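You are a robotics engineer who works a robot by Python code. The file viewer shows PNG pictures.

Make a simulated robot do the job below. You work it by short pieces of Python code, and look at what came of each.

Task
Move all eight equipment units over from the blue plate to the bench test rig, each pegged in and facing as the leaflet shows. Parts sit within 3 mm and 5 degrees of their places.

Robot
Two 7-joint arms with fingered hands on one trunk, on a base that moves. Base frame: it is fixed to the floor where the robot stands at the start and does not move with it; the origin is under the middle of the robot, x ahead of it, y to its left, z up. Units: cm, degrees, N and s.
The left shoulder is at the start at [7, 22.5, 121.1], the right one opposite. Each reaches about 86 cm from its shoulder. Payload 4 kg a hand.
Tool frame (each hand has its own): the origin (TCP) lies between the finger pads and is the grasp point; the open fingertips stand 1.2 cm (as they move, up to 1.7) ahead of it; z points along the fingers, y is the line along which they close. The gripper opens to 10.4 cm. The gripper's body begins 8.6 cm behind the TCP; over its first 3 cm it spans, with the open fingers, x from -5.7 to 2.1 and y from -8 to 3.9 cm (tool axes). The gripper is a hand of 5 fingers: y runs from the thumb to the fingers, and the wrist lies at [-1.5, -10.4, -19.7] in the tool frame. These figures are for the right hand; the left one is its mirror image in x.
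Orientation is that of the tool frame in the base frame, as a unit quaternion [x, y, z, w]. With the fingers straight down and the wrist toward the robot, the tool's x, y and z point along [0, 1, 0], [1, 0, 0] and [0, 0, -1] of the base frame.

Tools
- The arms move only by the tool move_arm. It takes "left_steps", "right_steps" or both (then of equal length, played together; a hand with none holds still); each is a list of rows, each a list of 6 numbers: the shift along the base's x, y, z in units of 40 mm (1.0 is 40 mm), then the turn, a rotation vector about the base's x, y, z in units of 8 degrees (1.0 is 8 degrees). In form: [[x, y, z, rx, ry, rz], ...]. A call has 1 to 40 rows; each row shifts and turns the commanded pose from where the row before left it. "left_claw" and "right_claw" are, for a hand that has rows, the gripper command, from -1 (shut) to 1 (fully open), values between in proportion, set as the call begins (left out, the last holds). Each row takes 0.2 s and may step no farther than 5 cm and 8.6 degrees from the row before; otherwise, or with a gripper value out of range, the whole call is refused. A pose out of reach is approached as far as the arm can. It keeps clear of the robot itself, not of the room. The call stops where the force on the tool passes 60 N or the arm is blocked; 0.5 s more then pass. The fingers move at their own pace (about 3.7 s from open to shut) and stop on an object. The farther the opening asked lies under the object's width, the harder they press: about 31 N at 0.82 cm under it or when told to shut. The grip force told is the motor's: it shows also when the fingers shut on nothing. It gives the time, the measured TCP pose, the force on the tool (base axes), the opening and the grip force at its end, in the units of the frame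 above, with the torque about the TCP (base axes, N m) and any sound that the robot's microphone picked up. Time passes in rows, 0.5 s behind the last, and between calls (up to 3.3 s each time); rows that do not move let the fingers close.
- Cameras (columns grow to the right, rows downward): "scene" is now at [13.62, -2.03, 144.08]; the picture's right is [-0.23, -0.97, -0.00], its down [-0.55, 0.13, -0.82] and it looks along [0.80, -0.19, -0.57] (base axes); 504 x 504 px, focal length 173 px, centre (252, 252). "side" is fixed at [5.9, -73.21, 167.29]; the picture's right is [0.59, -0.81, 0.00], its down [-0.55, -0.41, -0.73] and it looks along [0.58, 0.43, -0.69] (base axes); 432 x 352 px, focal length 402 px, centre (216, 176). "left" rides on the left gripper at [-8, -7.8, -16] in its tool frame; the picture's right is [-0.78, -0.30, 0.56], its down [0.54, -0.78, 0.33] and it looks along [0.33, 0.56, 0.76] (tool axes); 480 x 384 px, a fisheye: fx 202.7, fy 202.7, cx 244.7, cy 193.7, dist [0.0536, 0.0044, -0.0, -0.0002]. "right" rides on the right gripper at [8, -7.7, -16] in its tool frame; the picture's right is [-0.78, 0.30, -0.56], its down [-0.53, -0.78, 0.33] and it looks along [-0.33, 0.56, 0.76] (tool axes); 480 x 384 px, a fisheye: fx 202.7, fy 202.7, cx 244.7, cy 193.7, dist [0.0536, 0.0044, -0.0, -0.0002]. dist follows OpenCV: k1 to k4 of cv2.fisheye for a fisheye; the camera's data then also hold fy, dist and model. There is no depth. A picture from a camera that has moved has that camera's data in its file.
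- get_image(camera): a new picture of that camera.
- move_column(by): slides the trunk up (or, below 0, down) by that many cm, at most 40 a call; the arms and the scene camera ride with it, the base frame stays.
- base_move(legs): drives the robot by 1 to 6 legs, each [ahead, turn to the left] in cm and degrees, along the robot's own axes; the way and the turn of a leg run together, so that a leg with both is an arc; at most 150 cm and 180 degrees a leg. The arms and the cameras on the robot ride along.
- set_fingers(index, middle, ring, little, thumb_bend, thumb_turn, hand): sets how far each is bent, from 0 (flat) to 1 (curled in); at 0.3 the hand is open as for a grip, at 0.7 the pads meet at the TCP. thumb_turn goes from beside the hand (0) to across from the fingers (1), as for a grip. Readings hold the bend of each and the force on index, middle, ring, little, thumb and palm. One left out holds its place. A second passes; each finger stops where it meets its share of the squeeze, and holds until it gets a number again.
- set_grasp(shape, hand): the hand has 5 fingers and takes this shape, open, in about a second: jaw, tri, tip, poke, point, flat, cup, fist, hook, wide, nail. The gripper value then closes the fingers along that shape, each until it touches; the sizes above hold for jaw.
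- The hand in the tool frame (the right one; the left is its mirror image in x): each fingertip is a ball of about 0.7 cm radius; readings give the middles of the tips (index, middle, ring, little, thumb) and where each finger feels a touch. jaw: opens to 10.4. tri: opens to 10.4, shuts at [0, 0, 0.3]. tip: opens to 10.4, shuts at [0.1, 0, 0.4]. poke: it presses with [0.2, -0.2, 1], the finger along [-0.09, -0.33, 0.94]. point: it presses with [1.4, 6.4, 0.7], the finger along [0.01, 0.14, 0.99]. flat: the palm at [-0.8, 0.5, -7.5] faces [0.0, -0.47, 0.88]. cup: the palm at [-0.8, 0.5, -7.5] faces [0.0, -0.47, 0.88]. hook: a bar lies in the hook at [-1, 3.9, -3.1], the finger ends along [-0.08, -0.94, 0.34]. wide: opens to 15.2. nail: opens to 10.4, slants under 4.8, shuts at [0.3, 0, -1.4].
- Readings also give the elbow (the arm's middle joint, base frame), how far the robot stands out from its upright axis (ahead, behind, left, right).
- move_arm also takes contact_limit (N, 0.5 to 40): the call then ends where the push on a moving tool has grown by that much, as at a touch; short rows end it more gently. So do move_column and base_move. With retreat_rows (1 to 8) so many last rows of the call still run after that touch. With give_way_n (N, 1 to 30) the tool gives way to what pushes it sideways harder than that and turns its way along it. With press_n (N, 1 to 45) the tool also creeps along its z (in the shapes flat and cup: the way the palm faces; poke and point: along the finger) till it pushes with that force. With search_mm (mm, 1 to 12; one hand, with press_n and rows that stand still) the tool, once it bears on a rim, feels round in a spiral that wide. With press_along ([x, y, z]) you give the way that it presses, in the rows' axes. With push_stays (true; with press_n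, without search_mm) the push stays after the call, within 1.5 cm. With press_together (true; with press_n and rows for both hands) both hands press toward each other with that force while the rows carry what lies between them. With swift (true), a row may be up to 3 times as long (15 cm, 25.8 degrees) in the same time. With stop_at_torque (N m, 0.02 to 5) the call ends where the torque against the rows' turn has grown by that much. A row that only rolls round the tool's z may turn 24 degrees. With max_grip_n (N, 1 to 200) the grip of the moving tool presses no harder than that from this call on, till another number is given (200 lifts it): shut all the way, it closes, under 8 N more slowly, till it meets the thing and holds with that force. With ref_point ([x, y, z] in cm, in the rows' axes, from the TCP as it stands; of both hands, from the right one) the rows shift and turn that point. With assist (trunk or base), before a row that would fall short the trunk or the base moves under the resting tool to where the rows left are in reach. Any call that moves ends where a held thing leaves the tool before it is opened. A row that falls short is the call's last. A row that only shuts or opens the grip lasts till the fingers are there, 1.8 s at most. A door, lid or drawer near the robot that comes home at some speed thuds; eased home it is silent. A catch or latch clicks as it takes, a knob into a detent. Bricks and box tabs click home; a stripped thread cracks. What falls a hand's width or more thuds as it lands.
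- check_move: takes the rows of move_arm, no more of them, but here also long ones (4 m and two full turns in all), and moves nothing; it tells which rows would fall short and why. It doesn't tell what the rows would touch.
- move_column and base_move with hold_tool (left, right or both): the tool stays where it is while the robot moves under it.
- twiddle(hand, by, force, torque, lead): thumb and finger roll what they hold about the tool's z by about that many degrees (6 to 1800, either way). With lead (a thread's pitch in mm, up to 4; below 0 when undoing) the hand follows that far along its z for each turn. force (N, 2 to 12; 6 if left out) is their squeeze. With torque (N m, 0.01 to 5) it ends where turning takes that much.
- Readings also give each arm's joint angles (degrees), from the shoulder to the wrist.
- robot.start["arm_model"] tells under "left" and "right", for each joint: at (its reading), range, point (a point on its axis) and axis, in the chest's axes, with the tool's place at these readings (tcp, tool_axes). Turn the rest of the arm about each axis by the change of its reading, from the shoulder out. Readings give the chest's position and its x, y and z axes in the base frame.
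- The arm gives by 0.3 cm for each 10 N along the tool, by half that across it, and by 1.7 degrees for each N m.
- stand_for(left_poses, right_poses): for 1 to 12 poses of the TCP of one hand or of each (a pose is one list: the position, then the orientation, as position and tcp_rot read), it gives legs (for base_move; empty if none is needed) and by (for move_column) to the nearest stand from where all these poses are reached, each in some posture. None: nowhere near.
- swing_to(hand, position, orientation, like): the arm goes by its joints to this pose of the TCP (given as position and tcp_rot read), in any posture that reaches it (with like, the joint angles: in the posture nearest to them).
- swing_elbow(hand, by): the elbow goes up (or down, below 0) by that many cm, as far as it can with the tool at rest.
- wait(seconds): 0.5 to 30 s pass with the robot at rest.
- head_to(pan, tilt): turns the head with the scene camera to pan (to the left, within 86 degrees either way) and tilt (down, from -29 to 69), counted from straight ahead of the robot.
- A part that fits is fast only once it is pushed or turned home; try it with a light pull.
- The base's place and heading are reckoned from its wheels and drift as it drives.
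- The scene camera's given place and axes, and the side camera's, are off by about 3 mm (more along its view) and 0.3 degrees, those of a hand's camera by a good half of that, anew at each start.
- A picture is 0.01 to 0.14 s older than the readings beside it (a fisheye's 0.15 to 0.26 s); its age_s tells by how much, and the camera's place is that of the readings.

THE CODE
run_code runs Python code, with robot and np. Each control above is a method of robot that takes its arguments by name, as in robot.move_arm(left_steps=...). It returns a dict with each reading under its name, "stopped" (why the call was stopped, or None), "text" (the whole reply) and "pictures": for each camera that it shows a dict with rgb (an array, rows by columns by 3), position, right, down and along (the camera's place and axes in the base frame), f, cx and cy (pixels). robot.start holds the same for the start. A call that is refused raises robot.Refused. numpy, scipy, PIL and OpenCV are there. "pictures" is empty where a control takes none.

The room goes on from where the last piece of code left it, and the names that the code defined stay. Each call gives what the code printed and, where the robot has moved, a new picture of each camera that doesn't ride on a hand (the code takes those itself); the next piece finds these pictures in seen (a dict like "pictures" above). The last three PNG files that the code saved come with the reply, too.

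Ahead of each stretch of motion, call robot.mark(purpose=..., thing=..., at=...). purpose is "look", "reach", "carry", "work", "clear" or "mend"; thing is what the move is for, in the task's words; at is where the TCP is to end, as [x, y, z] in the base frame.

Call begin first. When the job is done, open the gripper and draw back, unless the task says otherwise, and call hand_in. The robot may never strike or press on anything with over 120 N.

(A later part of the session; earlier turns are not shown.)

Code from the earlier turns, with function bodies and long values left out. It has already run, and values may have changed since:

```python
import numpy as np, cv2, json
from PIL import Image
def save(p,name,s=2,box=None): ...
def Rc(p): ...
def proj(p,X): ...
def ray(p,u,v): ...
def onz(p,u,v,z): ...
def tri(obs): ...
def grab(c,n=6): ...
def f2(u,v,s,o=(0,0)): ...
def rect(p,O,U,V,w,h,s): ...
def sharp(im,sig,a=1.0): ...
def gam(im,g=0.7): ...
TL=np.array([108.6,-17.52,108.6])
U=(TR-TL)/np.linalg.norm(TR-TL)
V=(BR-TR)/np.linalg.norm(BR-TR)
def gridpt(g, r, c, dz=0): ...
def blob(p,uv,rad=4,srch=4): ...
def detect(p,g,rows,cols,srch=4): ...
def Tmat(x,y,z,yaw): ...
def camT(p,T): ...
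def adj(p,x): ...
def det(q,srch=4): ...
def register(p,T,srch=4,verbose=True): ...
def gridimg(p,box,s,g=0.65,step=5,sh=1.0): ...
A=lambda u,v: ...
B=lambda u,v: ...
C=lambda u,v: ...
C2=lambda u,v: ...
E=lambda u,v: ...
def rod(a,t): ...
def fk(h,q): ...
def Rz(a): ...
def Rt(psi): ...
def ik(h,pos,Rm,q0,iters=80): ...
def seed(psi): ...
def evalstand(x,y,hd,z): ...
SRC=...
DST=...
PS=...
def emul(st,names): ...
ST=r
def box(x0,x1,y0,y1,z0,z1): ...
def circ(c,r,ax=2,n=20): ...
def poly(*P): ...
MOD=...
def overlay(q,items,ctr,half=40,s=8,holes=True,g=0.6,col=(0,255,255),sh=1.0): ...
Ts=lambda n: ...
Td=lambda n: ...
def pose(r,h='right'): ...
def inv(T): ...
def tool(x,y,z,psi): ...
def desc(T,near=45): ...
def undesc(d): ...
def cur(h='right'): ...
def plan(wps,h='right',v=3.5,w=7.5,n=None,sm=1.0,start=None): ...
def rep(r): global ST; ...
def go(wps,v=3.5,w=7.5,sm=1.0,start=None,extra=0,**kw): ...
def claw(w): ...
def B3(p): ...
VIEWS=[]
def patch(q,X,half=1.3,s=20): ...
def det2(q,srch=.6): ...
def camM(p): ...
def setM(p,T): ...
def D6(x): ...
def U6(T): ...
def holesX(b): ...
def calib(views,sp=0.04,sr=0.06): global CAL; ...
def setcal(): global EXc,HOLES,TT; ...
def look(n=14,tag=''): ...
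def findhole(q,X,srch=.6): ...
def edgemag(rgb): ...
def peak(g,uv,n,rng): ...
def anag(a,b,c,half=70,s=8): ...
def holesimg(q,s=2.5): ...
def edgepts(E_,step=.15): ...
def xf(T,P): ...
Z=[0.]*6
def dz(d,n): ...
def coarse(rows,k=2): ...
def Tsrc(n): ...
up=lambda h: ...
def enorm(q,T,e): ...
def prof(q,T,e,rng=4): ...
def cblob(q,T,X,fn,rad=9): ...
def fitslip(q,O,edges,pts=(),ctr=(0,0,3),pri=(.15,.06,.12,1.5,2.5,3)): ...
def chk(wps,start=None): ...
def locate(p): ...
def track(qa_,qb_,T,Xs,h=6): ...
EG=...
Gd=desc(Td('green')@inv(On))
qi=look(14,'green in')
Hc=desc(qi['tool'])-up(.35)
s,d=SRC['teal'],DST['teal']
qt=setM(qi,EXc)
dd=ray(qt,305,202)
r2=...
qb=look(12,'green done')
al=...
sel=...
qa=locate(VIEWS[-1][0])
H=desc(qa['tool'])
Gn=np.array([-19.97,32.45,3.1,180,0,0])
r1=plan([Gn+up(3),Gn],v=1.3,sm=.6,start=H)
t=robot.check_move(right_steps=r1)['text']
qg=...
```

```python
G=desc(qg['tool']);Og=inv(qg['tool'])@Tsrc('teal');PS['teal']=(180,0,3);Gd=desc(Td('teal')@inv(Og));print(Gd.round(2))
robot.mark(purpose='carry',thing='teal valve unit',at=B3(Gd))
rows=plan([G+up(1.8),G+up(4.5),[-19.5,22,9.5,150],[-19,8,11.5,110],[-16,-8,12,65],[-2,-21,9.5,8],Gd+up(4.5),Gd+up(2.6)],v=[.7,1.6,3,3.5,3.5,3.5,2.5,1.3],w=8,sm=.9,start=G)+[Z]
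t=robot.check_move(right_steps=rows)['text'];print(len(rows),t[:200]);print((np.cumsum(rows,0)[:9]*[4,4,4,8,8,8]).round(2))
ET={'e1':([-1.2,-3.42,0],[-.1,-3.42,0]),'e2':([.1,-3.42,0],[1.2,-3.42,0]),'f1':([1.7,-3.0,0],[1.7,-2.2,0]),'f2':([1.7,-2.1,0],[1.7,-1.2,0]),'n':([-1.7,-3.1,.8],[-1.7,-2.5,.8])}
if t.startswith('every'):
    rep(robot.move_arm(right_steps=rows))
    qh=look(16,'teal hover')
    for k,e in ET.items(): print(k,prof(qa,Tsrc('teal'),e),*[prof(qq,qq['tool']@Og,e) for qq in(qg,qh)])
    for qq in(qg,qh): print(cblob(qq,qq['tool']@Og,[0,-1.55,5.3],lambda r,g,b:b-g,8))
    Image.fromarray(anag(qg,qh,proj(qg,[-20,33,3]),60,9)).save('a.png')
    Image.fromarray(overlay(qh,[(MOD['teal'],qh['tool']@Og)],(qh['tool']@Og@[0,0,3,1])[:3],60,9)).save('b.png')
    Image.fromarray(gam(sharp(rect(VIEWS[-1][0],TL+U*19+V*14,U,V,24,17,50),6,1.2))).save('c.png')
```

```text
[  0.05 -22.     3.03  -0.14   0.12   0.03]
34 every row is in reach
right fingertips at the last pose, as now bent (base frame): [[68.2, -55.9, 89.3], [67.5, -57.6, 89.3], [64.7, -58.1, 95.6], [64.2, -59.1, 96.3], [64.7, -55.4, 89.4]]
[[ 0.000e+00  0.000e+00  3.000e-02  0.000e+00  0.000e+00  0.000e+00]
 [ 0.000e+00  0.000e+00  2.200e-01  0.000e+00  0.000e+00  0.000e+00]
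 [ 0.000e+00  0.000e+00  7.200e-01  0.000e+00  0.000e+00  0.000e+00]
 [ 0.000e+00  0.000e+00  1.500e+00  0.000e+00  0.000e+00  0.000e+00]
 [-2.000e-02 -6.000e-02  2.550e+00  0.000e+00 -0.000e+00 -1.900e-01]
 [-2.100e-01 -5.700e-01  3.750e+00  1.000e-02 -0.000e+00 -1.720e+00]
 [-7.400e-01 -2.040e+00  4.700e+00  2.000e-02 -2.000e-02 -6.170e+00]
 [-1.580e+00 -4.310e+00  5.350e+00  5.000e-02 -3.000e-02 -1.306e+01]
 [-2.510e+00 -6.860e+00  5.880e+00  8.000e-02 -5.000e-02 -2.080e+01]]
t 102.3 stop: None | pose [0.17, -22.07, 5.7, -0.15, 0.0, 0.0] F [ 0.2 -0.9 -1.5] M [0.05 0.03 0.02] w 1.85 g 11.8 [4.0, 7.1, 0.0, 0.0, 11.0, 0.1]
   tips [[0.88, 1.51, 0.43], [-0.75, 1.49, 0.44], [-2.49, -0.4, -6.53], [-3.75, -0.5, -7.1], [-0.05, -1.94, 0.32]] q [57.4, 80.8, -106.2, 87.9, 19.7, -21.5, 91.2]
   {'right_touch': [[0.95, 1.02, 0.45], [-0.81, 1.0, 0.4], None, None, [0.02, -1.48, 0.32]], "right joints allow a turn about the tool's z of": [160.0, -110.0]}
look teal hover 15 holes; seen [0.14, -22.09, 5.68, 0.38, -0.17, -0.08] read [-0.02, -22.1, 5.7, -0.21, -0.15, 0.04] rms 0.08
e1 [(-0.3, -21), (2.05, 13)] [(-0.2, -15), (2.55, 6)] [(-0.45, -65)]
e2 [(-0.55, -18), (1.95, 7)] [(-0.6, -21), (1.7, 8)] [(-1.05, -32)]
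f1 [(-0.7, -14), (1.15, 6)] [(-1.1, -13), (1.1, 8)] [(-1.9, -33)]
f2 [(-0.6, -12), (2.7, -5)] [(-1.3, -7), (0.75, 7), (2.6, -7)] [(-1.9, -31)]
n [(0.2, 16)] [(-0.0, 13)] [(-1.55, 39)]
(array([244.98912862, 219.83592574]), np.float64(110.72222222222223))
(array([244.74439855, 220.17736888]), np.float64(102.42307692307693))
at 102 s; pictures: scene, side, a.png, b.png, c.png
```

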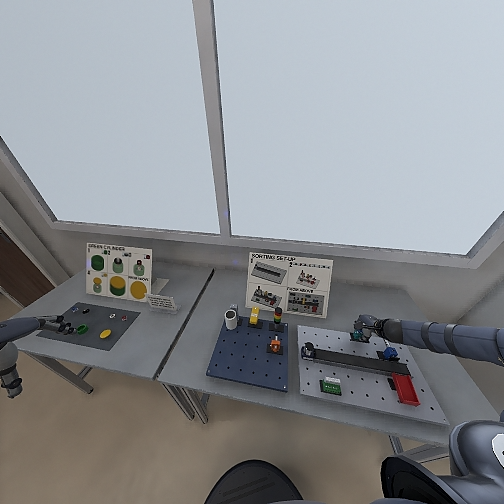

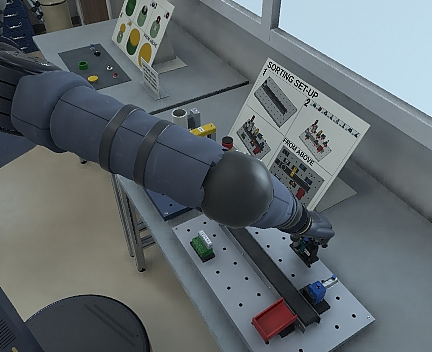

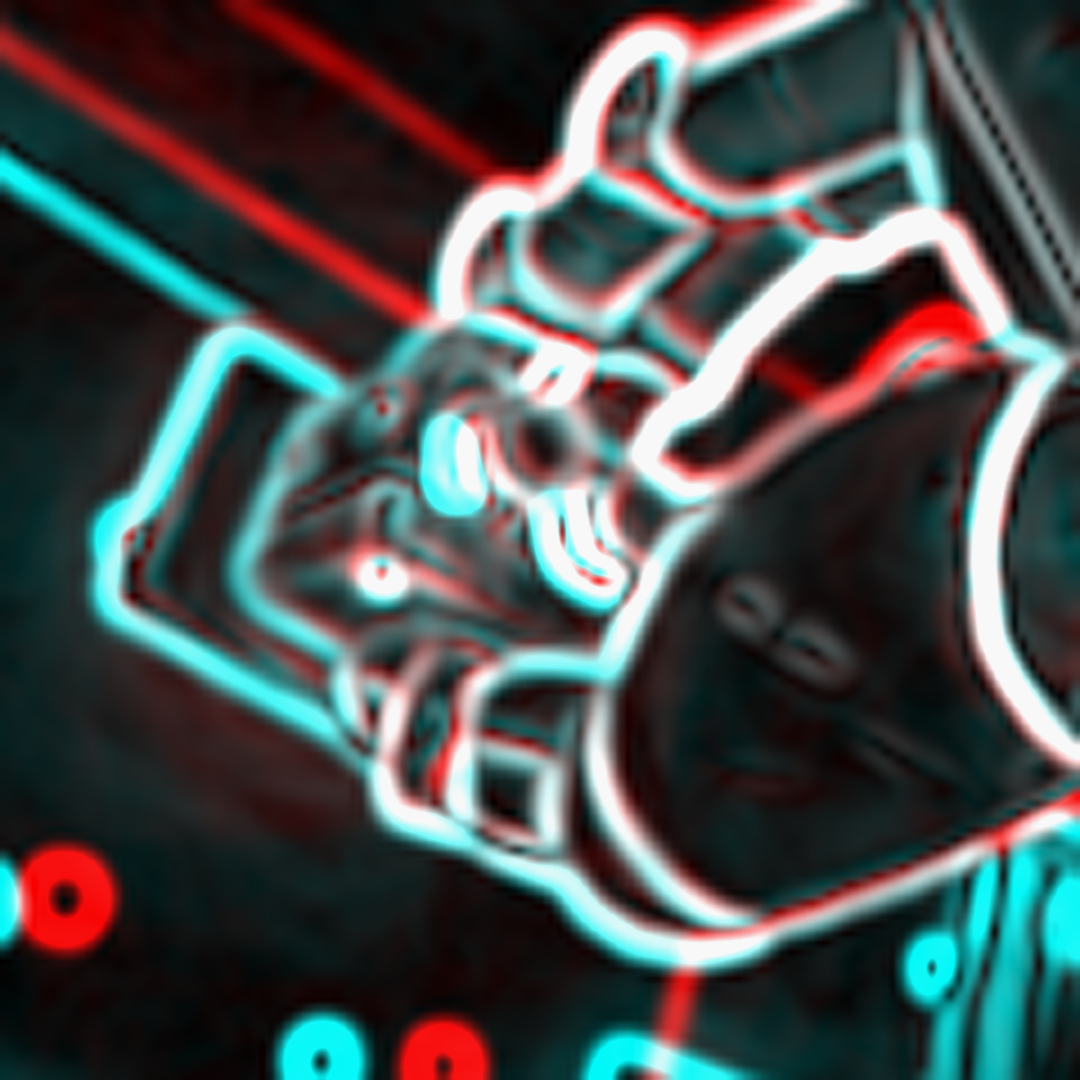

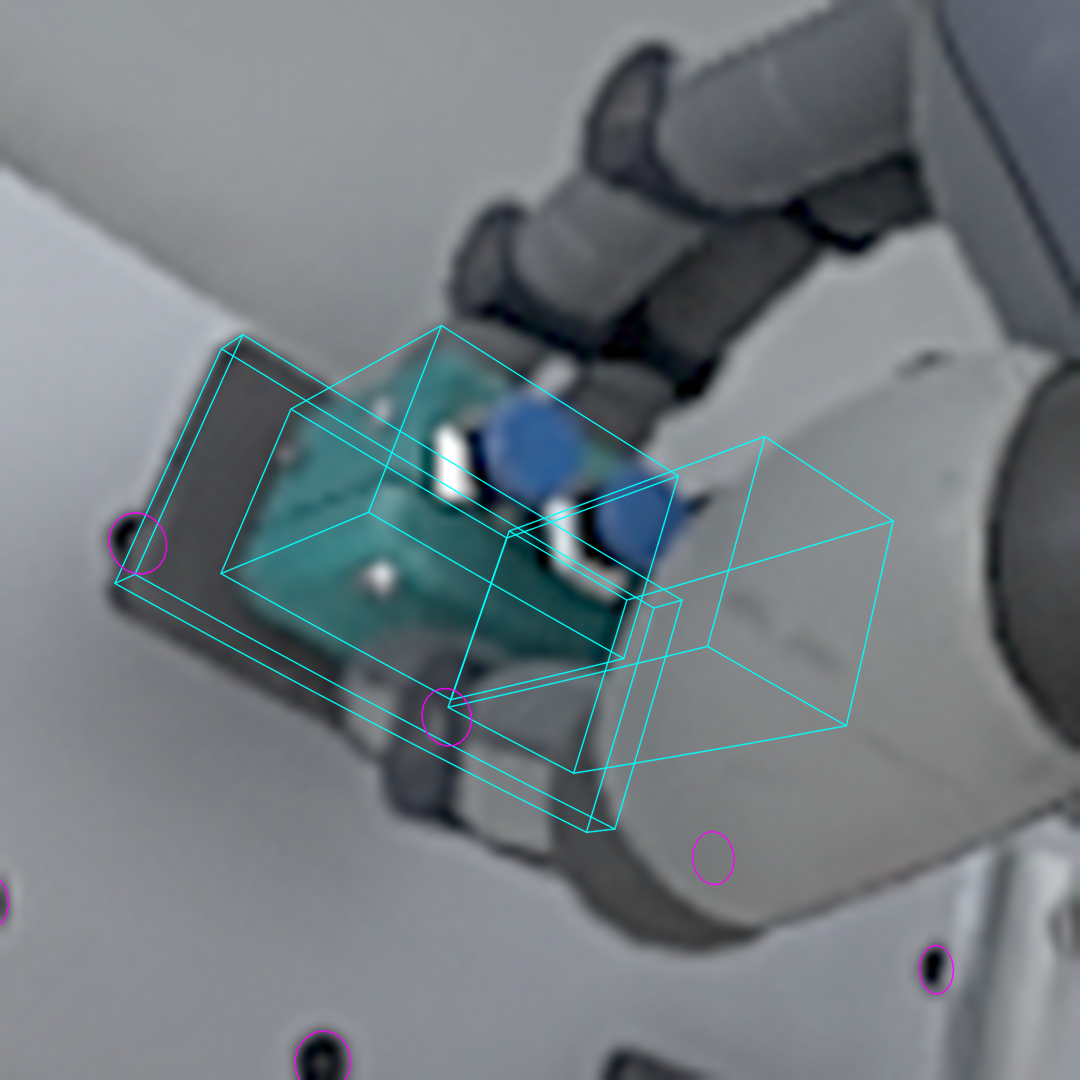

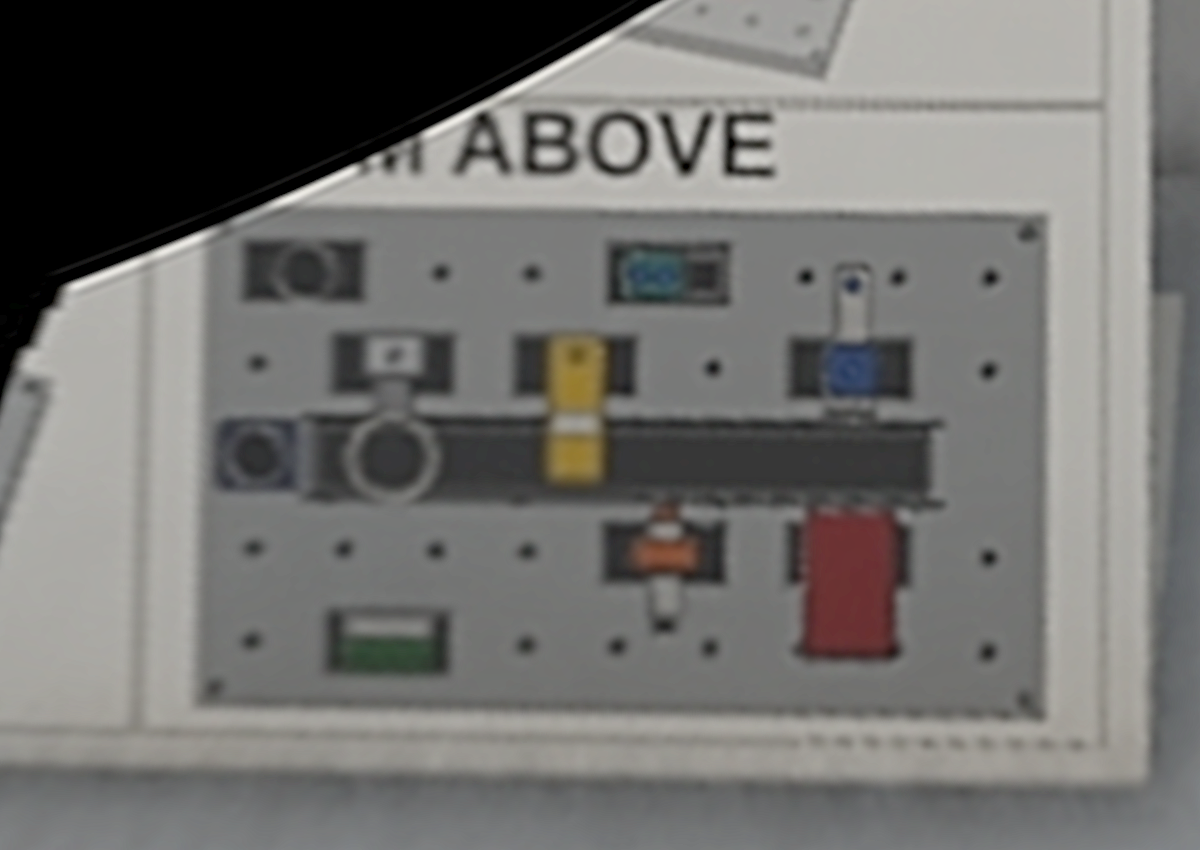

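```python
On=fitslip(qh,Og,[(ET['e1'],-.35),(ET['e2'],-.8,.5),(ET['f1'],-1.75),(ET['f2'],-1.75),(ET['n'],-1.7)],[([0,-1.55,5.3],[-.7,.7])],ctr=(0,-.5,2.6),pri=(.15,.1,.05,1,1.5,1))
Gd=desc(Td('teal')@inv(On));H=desc(qh['tool']);print(Gd.round(2),H.round(2))
go([Gd+up(1.8),Gd+up(-.35)],v=[.45,.35],w=1.2,sm=0,start=H,contact_limit=4)
qi=look(14,'teal in')
Image.fromarray(overlay(qi,[(MOD['teal'],Td('teal'))],xf(Td('teal'),np.array([0,0,3])),60,9)).save('b.png')
for k,e in ET.items(): print(k,prof(qi,Td('teal'),e))
```

```text
slip [ 0.15 -0.04 -0.01 -0.03 -1.11 -0.07] sd [0.03 0.02 0.05 0.36 0.34 0.84] 
 res [-0.3  0.8  0.1  0.1  0.1 -0.   0.1] 
 pegs [ 0.22  2.46 -1.01  0.21 -2.54 -1.  ] sd [0.08 0.03 0.06 0.03 0.03 0.04]
[  0.19 -22.04   3.04  -0.07   0.09  -1.09] [  0.14 -22.09   5.68   0.38  -0.17  -0.08]
t 104.9 stop: stopped in row 9 (right hand): the force on the tool changed by as much as was asked; the commanded pose now lies on the row's line, as far along as the tool got | pose [0.34, -22.18, 3.08, -0.66, -0.0, -0.83] F [ 0.7 -0.6  0.3] M [0.03 0.   0.05] w 1.91 g 11.6 [4.4, 7.7, 0.0, 0.0, 11.5, 0.0]
   tips [[0.88, 1.51, 0.43], [-0.75, 1.49, 0.44], [-2.49, -0.4, -6.53], [-3.75, -0.5, -7.1], [0.11, -1.86, 0.3]] q [51.3, 77.4, -103.1, 83.6, 10.8, -20.2, 100.9]
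   {'right_touch': [[0.97, 1.01, 0.48], [-0.76, 0.94, 0.35], None, None, [0.11, -1.33, 0.38]], "right joints allow a turn about the tool's z of": [150.0, -100.0], 'stopped in row 9 (right hand)': "the force on the tool changed by as much as was asked; the commanded pose now lies on the row's line, as far along as the tool got"}
look teal in 13 holes; seen [0.23, -22.06, 3.01, -0.56, 0.05, -0.8] read [0.28, -22.06, 3.07, -0.5, 0.11, -0.71] rms 0.08
e1 [(0.2, -57)]
e2 [(-0.05, -51)]
f1 [(0.15, -36)]
f2 [(-0.05, -32)]
n [(0.4, 68)]
at 105 s; pictures: scene, side, b.png
```

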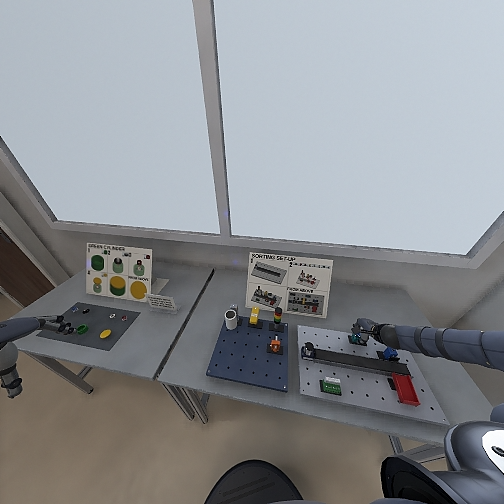

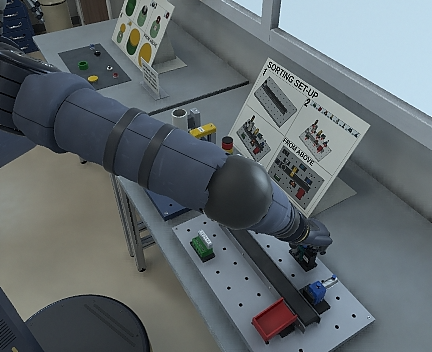

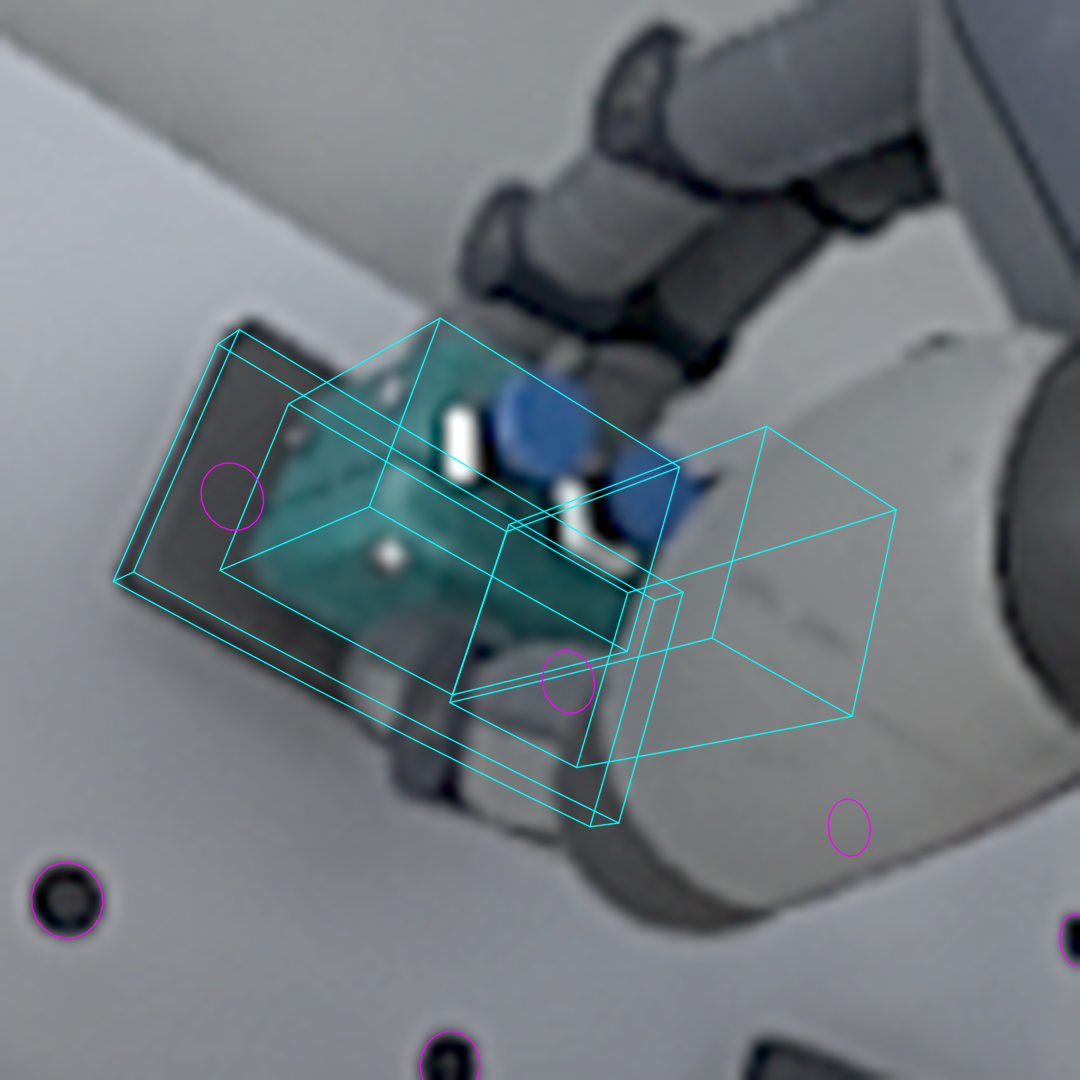

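```python
def finish(n,thing,w,h,E_):
    global qb
    robot.mark(purpose='work',thing=thing,at=B3(Gd))
    rep(robot.move_arm(right_steps=dz(-.3,2)))
    Hc=desc(qi['tool'])-up(.4)
    robot.mark(purpose='clear',thing=thing,at=B3(Hc+up(h)))
    rep(robot.move_arm(right_steps=[Z]*3+plan([Hc+up(h)],v=1.5,sm=.6,start=Hc),right_claw=claw(w)))
    qb=look(12,n+' done')
    Image.fromarray(overlay(qb,[(MOD[n],Td(n))],[*DST[n],3],60,9)).save('a.png')
    for k,e in E_.items(): print(k,prof(qb,Td(n),e))
finish('teal','teal valve unit',4.2,6,ET)
r2=plan([[-2,-21,11,5],[-13,-2,12,62],[-10.5,12,11,88],[-10,13,8.8,90]],v=[3,4,4,1.5],w=8,start=desc(qb['tool']))+[Z]
t=robot.check_move(right_steps=r2)['text'];print(t[:200])
if t.startswith('every') and ST['stopped'] is None and cur()[2]>8:
    robot.mark(purpose='reach',thing='orange sensor unit',at=B3([-10,13,4.6]))
    rep(robot.set_grasp(shape='tip',hand='right'))
    rep(robot.move_arm(right_steps=r2,right_claw=claw(4.8)))
    qa=look(14,'orange above')
    al=[(MOD['orange'],Tsrc('orange'))]
    Image.fromarray(np.hstack([overlay(qa,a_,[-10,13,3],45,8) for a_ in([],al)])).save('b.png')
```

```text
t 105.5 stop: None | pose [0.32, -22.14, 3.04, -0.66, 0.09, -0.89] F [ 0.4 -1.7  3.1] M [ 0.   -0.01  0.05] w 1.91 g 11.9 [4.4, 8.3, 0.0, 0.0, 12.0, 0.1]
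   tips [[0.88, 1.51, 0.43], [-0.75, 1.49, 0.44], [-2.49, -0.4, -6.53], [-3.75, -0.5, -7.1], [0.11, -1.86, 0.3]] q [51.0, 77.2, -102.8, 83.4, 10.4, -20.2, 101.3]
   {'right_touch': [[0.9, 1.06, 0.46], [-0.74, 1.11, 0.42], None, None, [0.13, -1.37, 0.31]], "right joints allow a turn about the tool's z of": [150.0, -100.0]}
t 109.1 stop: None | pose [0.28, -22.11, 8.84, -0.66, -0.0, -0.83] F [-1.  -0.7  0.6] M [-0.01 -0.04  0.03] w 4.22 g 0.0 [0.1, 0.0, 0.0, 0.0, 0.1, 0.0]
   tips [[0.88, 2.83, 0.4], [-0.91, 2.83, 0.5], [-2.48, -0.75, -5.48], [-3.57, -0.77, -6.23], [0.05, -2.89, 0.3]] q [59.1, 84.8, -103.6, 92.6, 25.5, -24.0, 84.2]
   {"right joints allow a turn about the tool's z of": [160.0, -10.0]}
look teal done 16 holes; seen [0.13, -22.04, 8.63, -0.65, -0.03, -0.87] read [0.25, -21.98, 8.86, -0.62, -0.02, -0.83] rms 0.08
e1 [(-0.35, -60)]
e2 [(-0.5, -51)]
f1 [(-0.35, -44)]
f2 [(-0.35, -34)]
n [(0.25, 72)]
every row is in reach
right fingertips at the last pose, as now bent (base frame): [[71.0, -17.0, 92.6], [72.7, -17.7, 92.5], [72.8, -21.5, 98.4], [73.8, -22.0, 99.1], [69.7, -22.6, 92.6]]
t 110.0 stop: None | pose [0.3, -22.12, 8.8, -0.66, -0.0, -0.83] F [-1.1  0.2  0.1] M [ 0.   -0.03  0.02] w 9.85 g 0.1 [0.0, 0.0, 0.1, 0.1, 0.1, 0.0]
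   tips [[0.1, 5.74, 0.26], [-0.85, -0.43, -4.23], [-2.48, -0.75, -5.48], [-3.57, -0.77, -6.23], [-0.01, -5.76, 0.19]] q [59.1, 84.8, -103.7, 92.6, 25.5, -23.9, 84.3]
t 113.9 stop: None | pose [-9.8, 12.97, 8.96, 89.94, 0.02, -0.11] F [ 0.7  0.4 -0.7] M [-0.01  0.04  0.01] w 4.8 g 0.1 [0.0, 0.0, 0.0, 0.0, 0.0, 0.0]
   tips [[0.03, 3.13, 0.42], [-0.89, -0.33, -4.79], [-2.48, -0.75, -5.48], [-3.57, -0.77, -6.23], [-0.05, -3.25, 0.31]] q [67.8, 54.6, -104.3, 95.8, 97.8, -26.7, -39.2]
   {"right joints allow a turn about the tool's z of": [0.0, -160.0]}
look orange above 21 holes; seen [-9.97, 13.03, 8.92, 89.97, -0.08, -0.17] read [-9.9, 12.92, 8.95, 90.02, 0.01, -0.11] rms 0.08
at 114 s; pictures: scene, side, a.png, b.png
```

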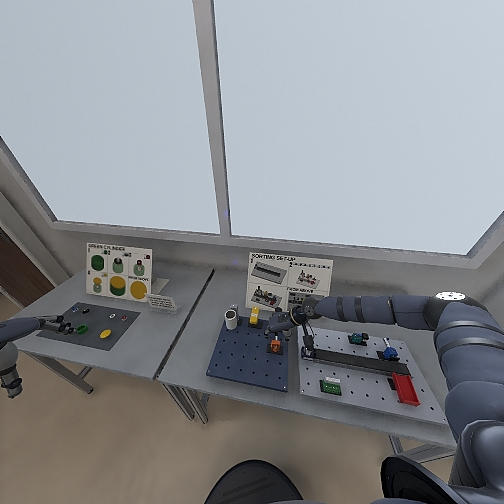

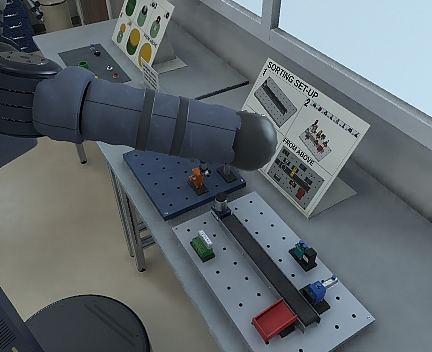

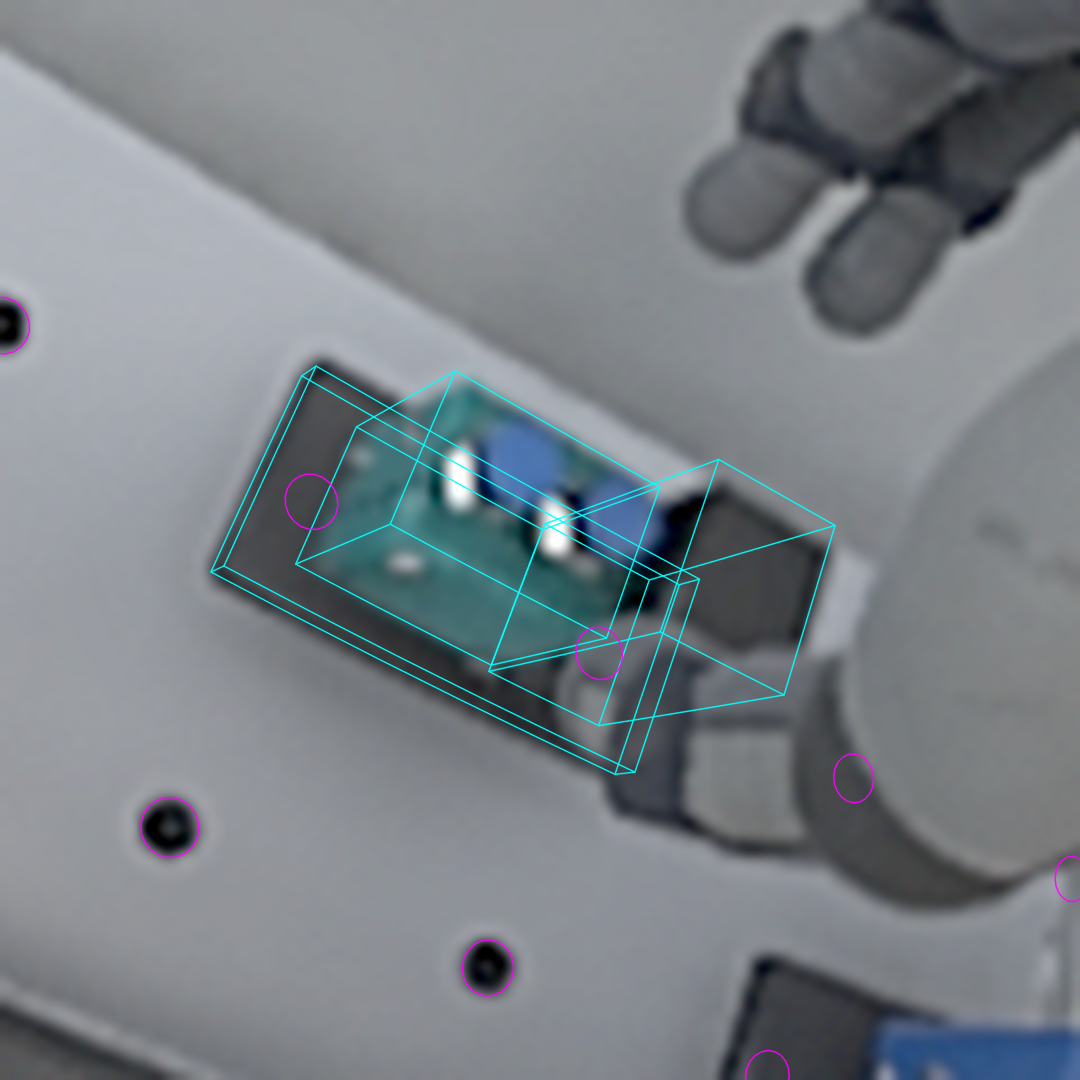

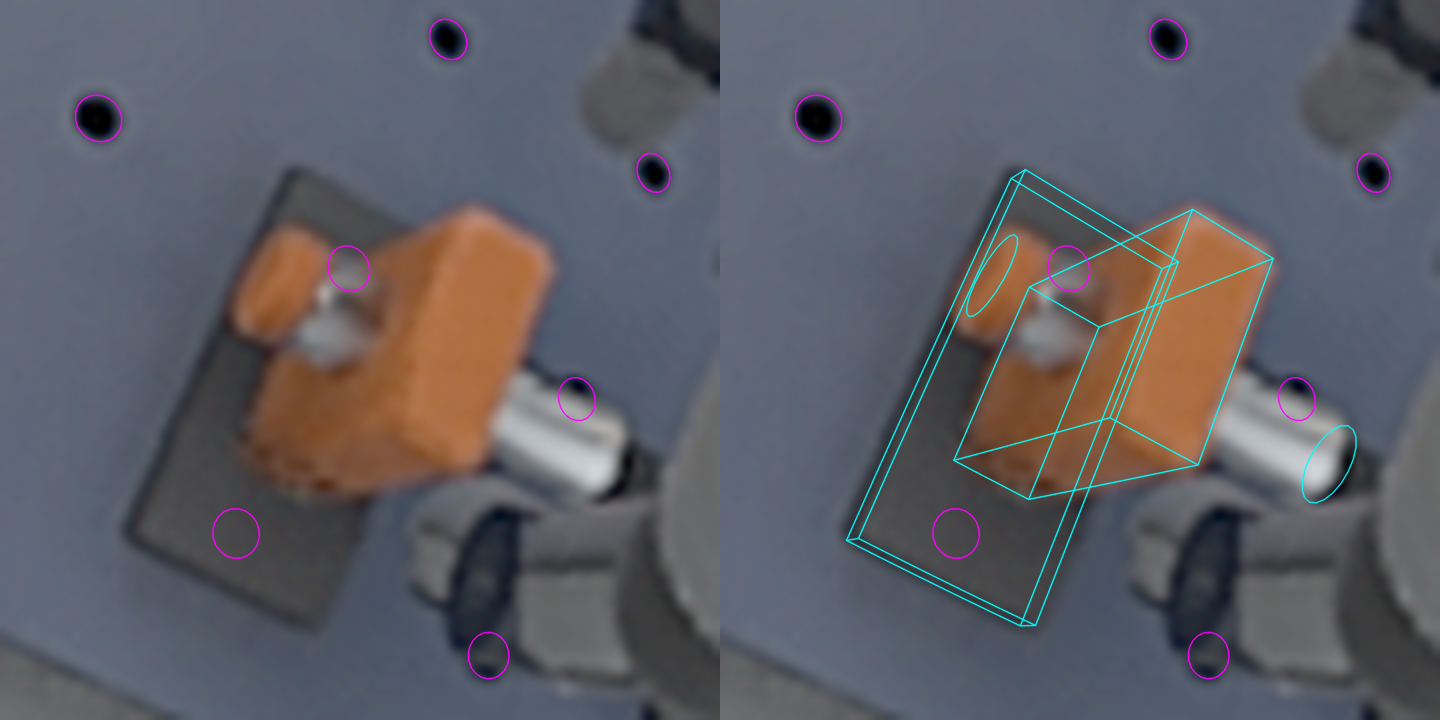

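```python
H=desc(qa['tool']);Gn=np.array([-9.95,13.05,4.9,90,0,0])
r1=plan([Gn+up(2.5),Gn],v=1.3,sm=.6,start=H)
t=robot.check_move(right_steps=r1)['text'];print(t[:150])
if t.startswith('every'):
    rep(robot.move_arm(right_steps=r1))
    rep(robot.move_arm(right_steps=[Z],right_claw=-1,max_grip_n=12))
    qg=look(16,'orange grip')
    Image.fromarray(np.hstack([overlay(qg,a_,[-10,13,3],50,7) for a_ in([],al)])).save('b.png')
```

```text
every row is in reach
right fingertips at the last pose, as now bent (base frame): [[72.0, -17.0, 88.5], [71.5, -20.6, 93.6], [72.9, -21.5, 94.4], [73
t 115.5 stop: None | pose [-9.84, 13.1, 4.78, 89.94, 0.02, -0.11] F [-0.  -0.4 -0.4] M [-0.    0.01  0.  ] w 4.8 g 0.1 [0.0, 0.1, 0.0, 0.1, 0.1, 0.0]
   tips [[0.03, 3.13, 0.42], [-0.89, -0.33, -4.79], [-2.48, -0.75, -5.48], [-3.57, -0.77, -6.23], [-0.05, -3.25, 0.31]] q [62.6, 51.3, -103.6, 89.8, 100.9, -23.9, -45.3]
   {"right joints allow a turn about the tool's z of": [0.0, -150.0]}
t 117.2 stop: None | pose [-9.83, 13.1, 4.79, 89.94, 0.02, -0.11] F [-0.7 -0.6  1.1] M [ 0.   -0.01  0.03] w 2.87 g 12.0 [10.7, 0.1, 0.1, 0.0, 10.7, 0.0]
   tips [[0.01, 2.07, 0.35], [-0.9, -0.31, -5.18], [-2.56, -0.69, -5.96], [-3.63, -0.83, -6.62], [-0.08, -2.34, 0.28]] q [62.6, 51.4, -103.6, 89.8, 100.9, -23.8, -45.3]
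   {'left_mean force': [0.01, 0.2, -0.06], 'right_mean force': [-0.15, -0.03, 0.15], 'right_touch': [[-0.07, 1.74, 0.43], None, None, None, [-0.03, -1.76, 0.27]], "right joints allow a turn about the tool's z of": [0.0, -150.0]}
look orange grip 20 holes; seen [-9.92, 13.06, 4.79, 90.0, -0.02, -0.13] read [-9.88, 13.14, 4.87, 90.04, 0.03, -0.08] rms 0.08
at 117 s; pictures: scene, side, b.png
```

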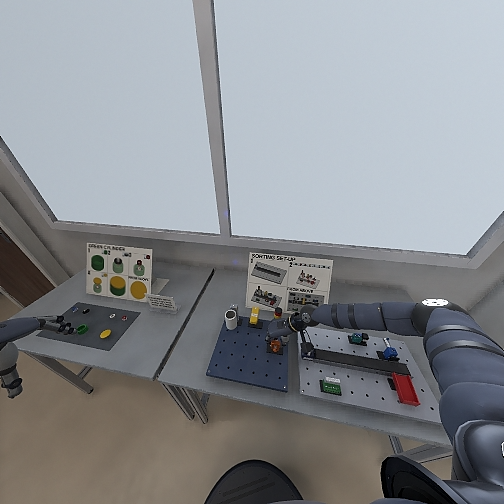

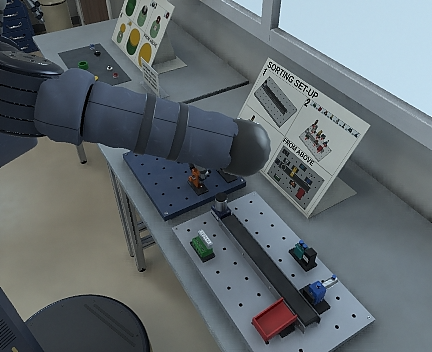

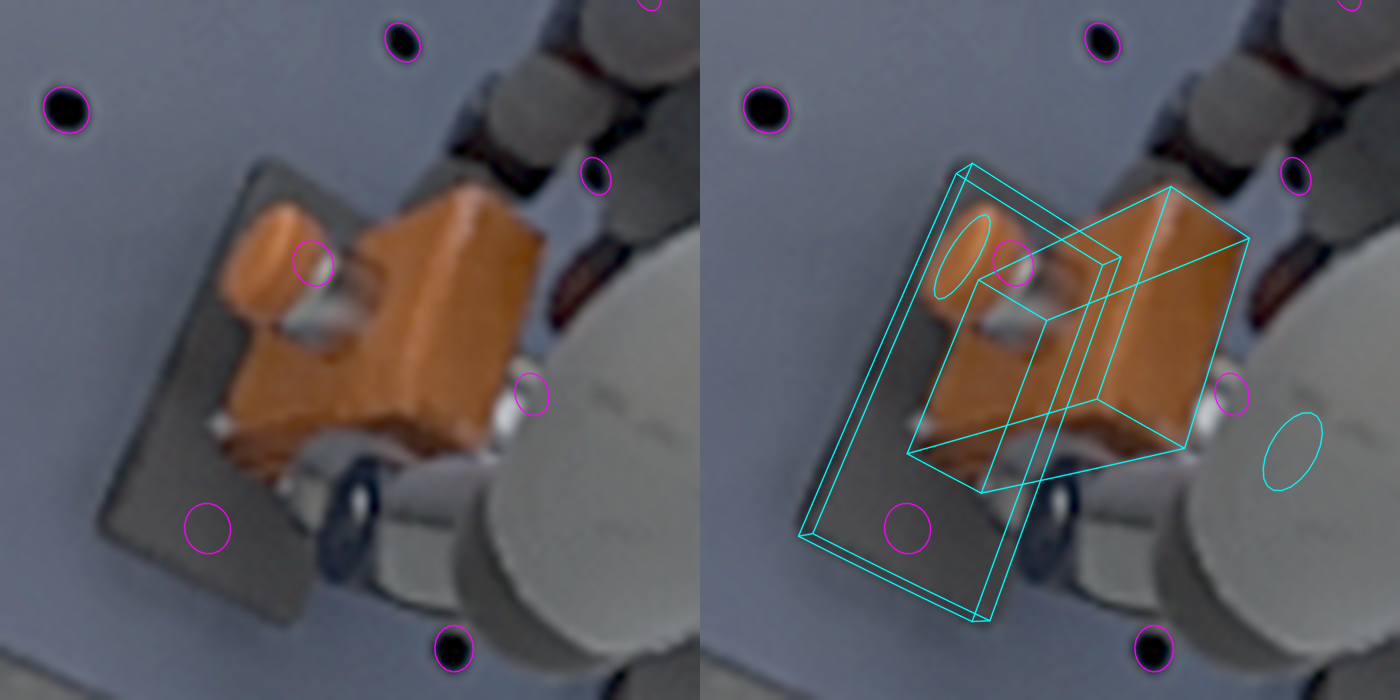

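```python
G=desc(qg['tool']);Og=inv(qg['tool'])@Tsrc('orange');Gd=desc(Td('orange')@inv(Og));print(Gd.round(2))
robot.mark(purpose='carry',thing='orange sensor unit',at=B3(Gd))
go([G+up(1.5),G+up(4)],v=[.6,1.5],sm=.6,start=G)
ql=look(16,'orange lifted')
EO={'n1':([-1.7,-3.0,0],[-1.7,-1.8,0]),'n2':([-1.7,-1.5,0],[-1.7,0,0]),'n3':([-1.7,2.2,0],[-1.7,3.0,0]),'e1':([-1.3,-3.42,0],[-.1,-3.42,0]),'e2':([.1,-3.42,0],[1.3,-3.42,0]),'le':([-1.3,3.42,.8],[0,3.42,.8]),
'tl':([-.5,1.7,6.1],[.5,1.7,6.1]),'tf':([.8,-.2,6.1],[.8,1.3,6.1]),'vl':([-.8,1.7,4.2],[-.8,1.7,5.7])}
for k,e in EO.items(): print(k,*[prof(qq,qq['tool']@Og,e) for qq in(qg,ql)])
Image.fromarray(anag(qg,ql,proj(qg,[-10,13,3]),60,9)).save('a.png')
rows=plan([[-14.5,9.5,12.3,65],[-18,0,13,20],[-17,-16,12,-55],Gd+[-.3,.2,5,2,0,0],Gd+up(2.6)],v=[2.5,3,3.5,3,1.3],w=8,sm=1,start=G+up(4))+[Z]
t=robot.check_move(right_steps=rows)['text'];print(len(rows),t[:300])
```

```text
[-1.505e+01 -2.255e+01  4.800e+00 -9.005e+01  2.000e-02  1.300e-01]
t 119.0 stop: None | pose [-9.79, 12.92, 8.89, 90.05, 0.04, 0.36] F [ 0.3  0.2 -1.3] M [-0.02 -0.03 -0.01] w 2.8 g 11.9 [10.7, 0.0, 0.0, 0.0, 10.6, 0.1]
   tips [[0.01, 2.07, 0.35], [-0.93, -0.24, -5.84], [-2.45, -0.33, -6.68], [-3.74, -0.63, -7.1], [0.05, -2.17, 0.26]] q [68.3, 54.4, -105.0, 95.4, 99.3, -26.8, -40.2]
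   {'right_touch': [[-0.02, 1.72, 0.37], None, None, None, [0.0, -1.78, 0.3]], "right joints allow a turn about the tool's z of": [0.0, -160.0]}
look orange lifted 23 holes; seen [-9.91, 12.98, 8.72, 90.03, -0.1, 0.24] read [-9.94, 13.03, 8.9, 90.2, 0.03, 0.4] rms 0.09
n1 [(-2.05, -9), (0.65, 21)] [(0.4, 19)]
n2 [(0.4, 16)] [(0.05, 17)]
n3 [(-3.3, -17), (0.45, 15)] [(-3.3, -14), (0.25, 20)]
e1 [(-0.25, -11), (2.3, 4)] [(-2.15, -8), (0.1, -6), (2.65, 2)]
e2 [(-0.35, -8)] [(-0.65, -13)]
le [(-3.55, -6), (-0.0, 14)] [(-3.5, -6), (-0.65, 17)]
tl [(1.1, -17)] [(-1.7, 13), (0.45, -26)]
tf [(-1.85, 17), (0.95, -18)] [(1.0, -19)]
vl [(-1.15, -21), (2.6, 10)] [(-1.3, -21), (1.6, 13)]
30 every row is in reach
right fingertips at the last pose, as now bent (base frame): [[51.4, -52.6, 91.1], [51.4, -50.1, 97.3], [50.0, -49.3, 98.1], [49.0, -48.7, 98.6], [53.0, -48.7, 91.2]]
at 119 s; pictures: scene, side, a.png
```

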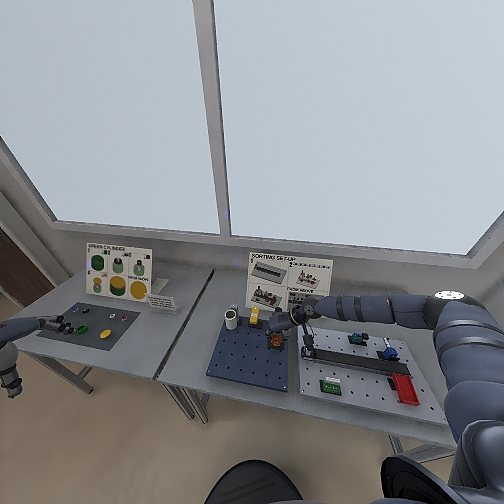

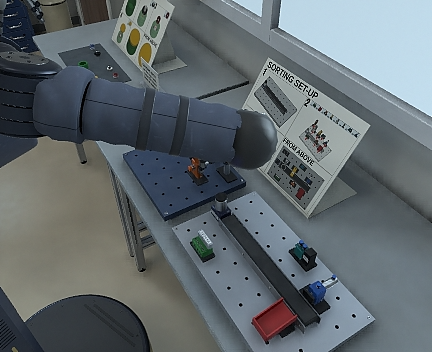

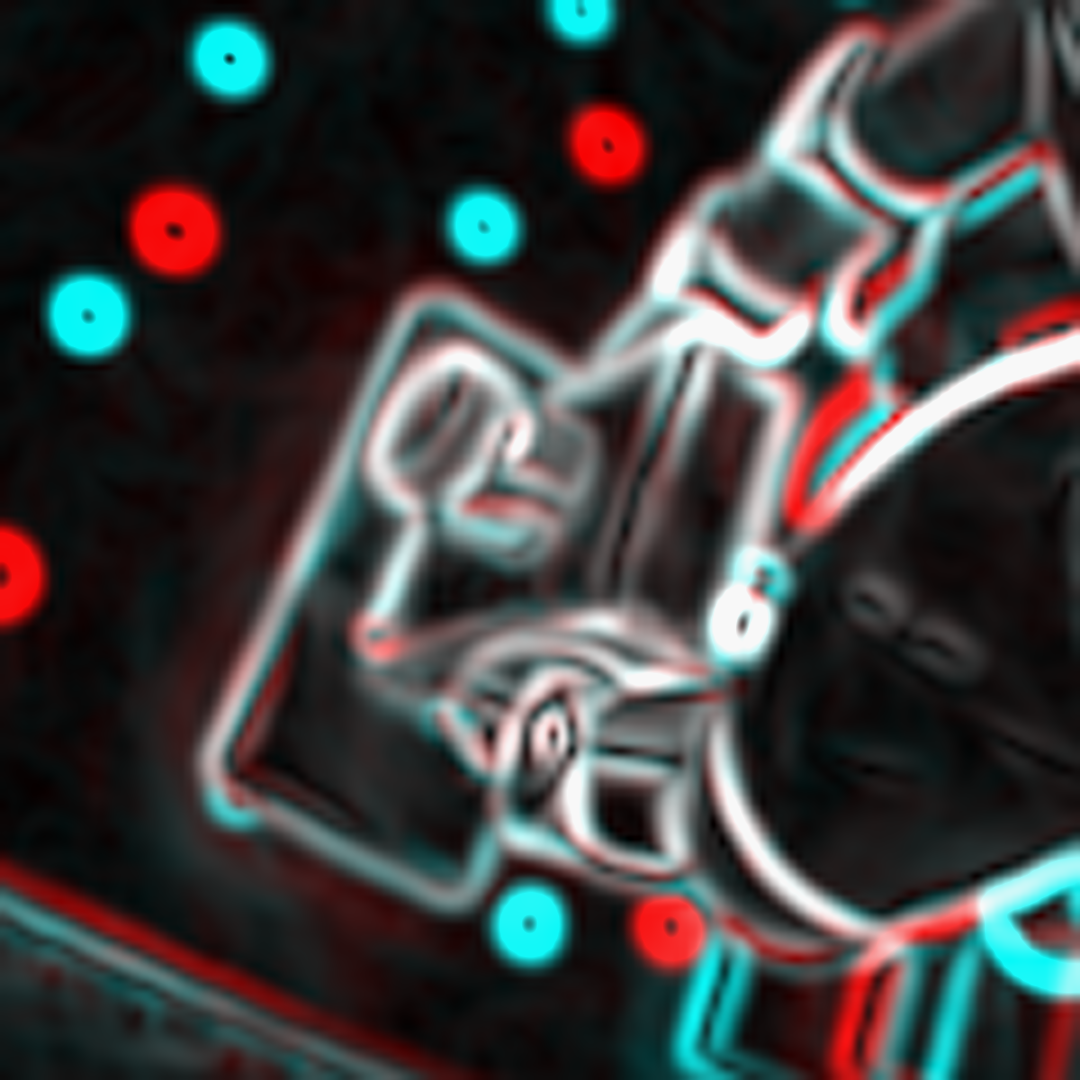

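```python
rep(robot.move_arm(right_steps=rows))
qh=look(16,'orange hover')
for k,e in EO.items(): print(k,*[prof(qq,qq['tool']@Og,e) for qq in(qg,ql,qh)])
Image.fromarray(anag(qg,qh,proj(qg,[-10,13,3]),60,9)).save('a.png')
Image.fromarray(overlay(qh,[(MOD['orange'],qh['tool']@Og)],(qh['tool']@Og@[0,0,3,1])[:3],60,9)).save('b.png')
```

```text
t 125.1 stop: None | pose [-14.92, -22.68, 7.42, -89.95, -0.2, -0.16] F [ 0.4  0.3 -1.3] M [-0.02 -0.01 -0.05] w 2.88 g 12.1 [10.9, 0.1, 0.0, 0.0, 10.9, 0.0]
   tips [[0.1, 2.14, 0.38], [-0.93, -0.24, -5.84], [-2.45, -0.33, -6.68], [-3.74, -0.63, -7.1], [0.09, -2.27, 0.32]] q [37.4, 78.9, -82.5, 110.0, 45.5, -87.4, 158.8]
   {'right_touch': [[0.19, 1.72, 0.39], None, None, None, [0.12, -1.72, 0.27]], "right joints allow a turn about the tool's z of": [30.0, -110.0]}
look orange hover 15 holes; seen [-15.05, -22.67, 7.45, -89.85, -0.22, -0.02] read [-15.01, -22.71, 7.52, -89.87, -0.33, -0.12] rms 0.07
n1 [(-2.05, -9), (0.65, 21)] [(0.4, 19)] [(-0.1, -8), (1.8, 12)]
n2 [(0.4, 16)] [(0.05, 17)] [(-1.9, 12), (0.15, -10), (2.1, 4)]
n3 [(-3.3, -17), (0.45, 15)] [(-3.3, -14), (0.25, 20)] [(-3.05, -25), (1.2, 19)]
e1 [(-0.25, -11), (2.3, 4)] [(-2.15, -8), (0.1, -6), (2.65, 2)] [(-1.3, -32)]
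e2 [(-0.35, -8)] [(-0.65, -13)] [(-0.75, -46)]
le [(-3.55, -6), (-0.0, 14)] [(-3.5, -6), (-0.65, 17)] [(-0.65, 23)]
tl [(1.1, -17)] [(-1.7, 13), (0.45, -26)] [(-0.25, -18), (3.5, 12)]
tf [(-1.85, 17), (0.95, -18)] [(1.0, -19)] [(1.4, -48)]
vl [(-1.15, -21), (2.6, 10)] [(-1.3, -21), (1.6, 13)] [(-0.95, -19), (2.6, 7)]
at 125 s; pictures: scene, side, a.png, b.png
```

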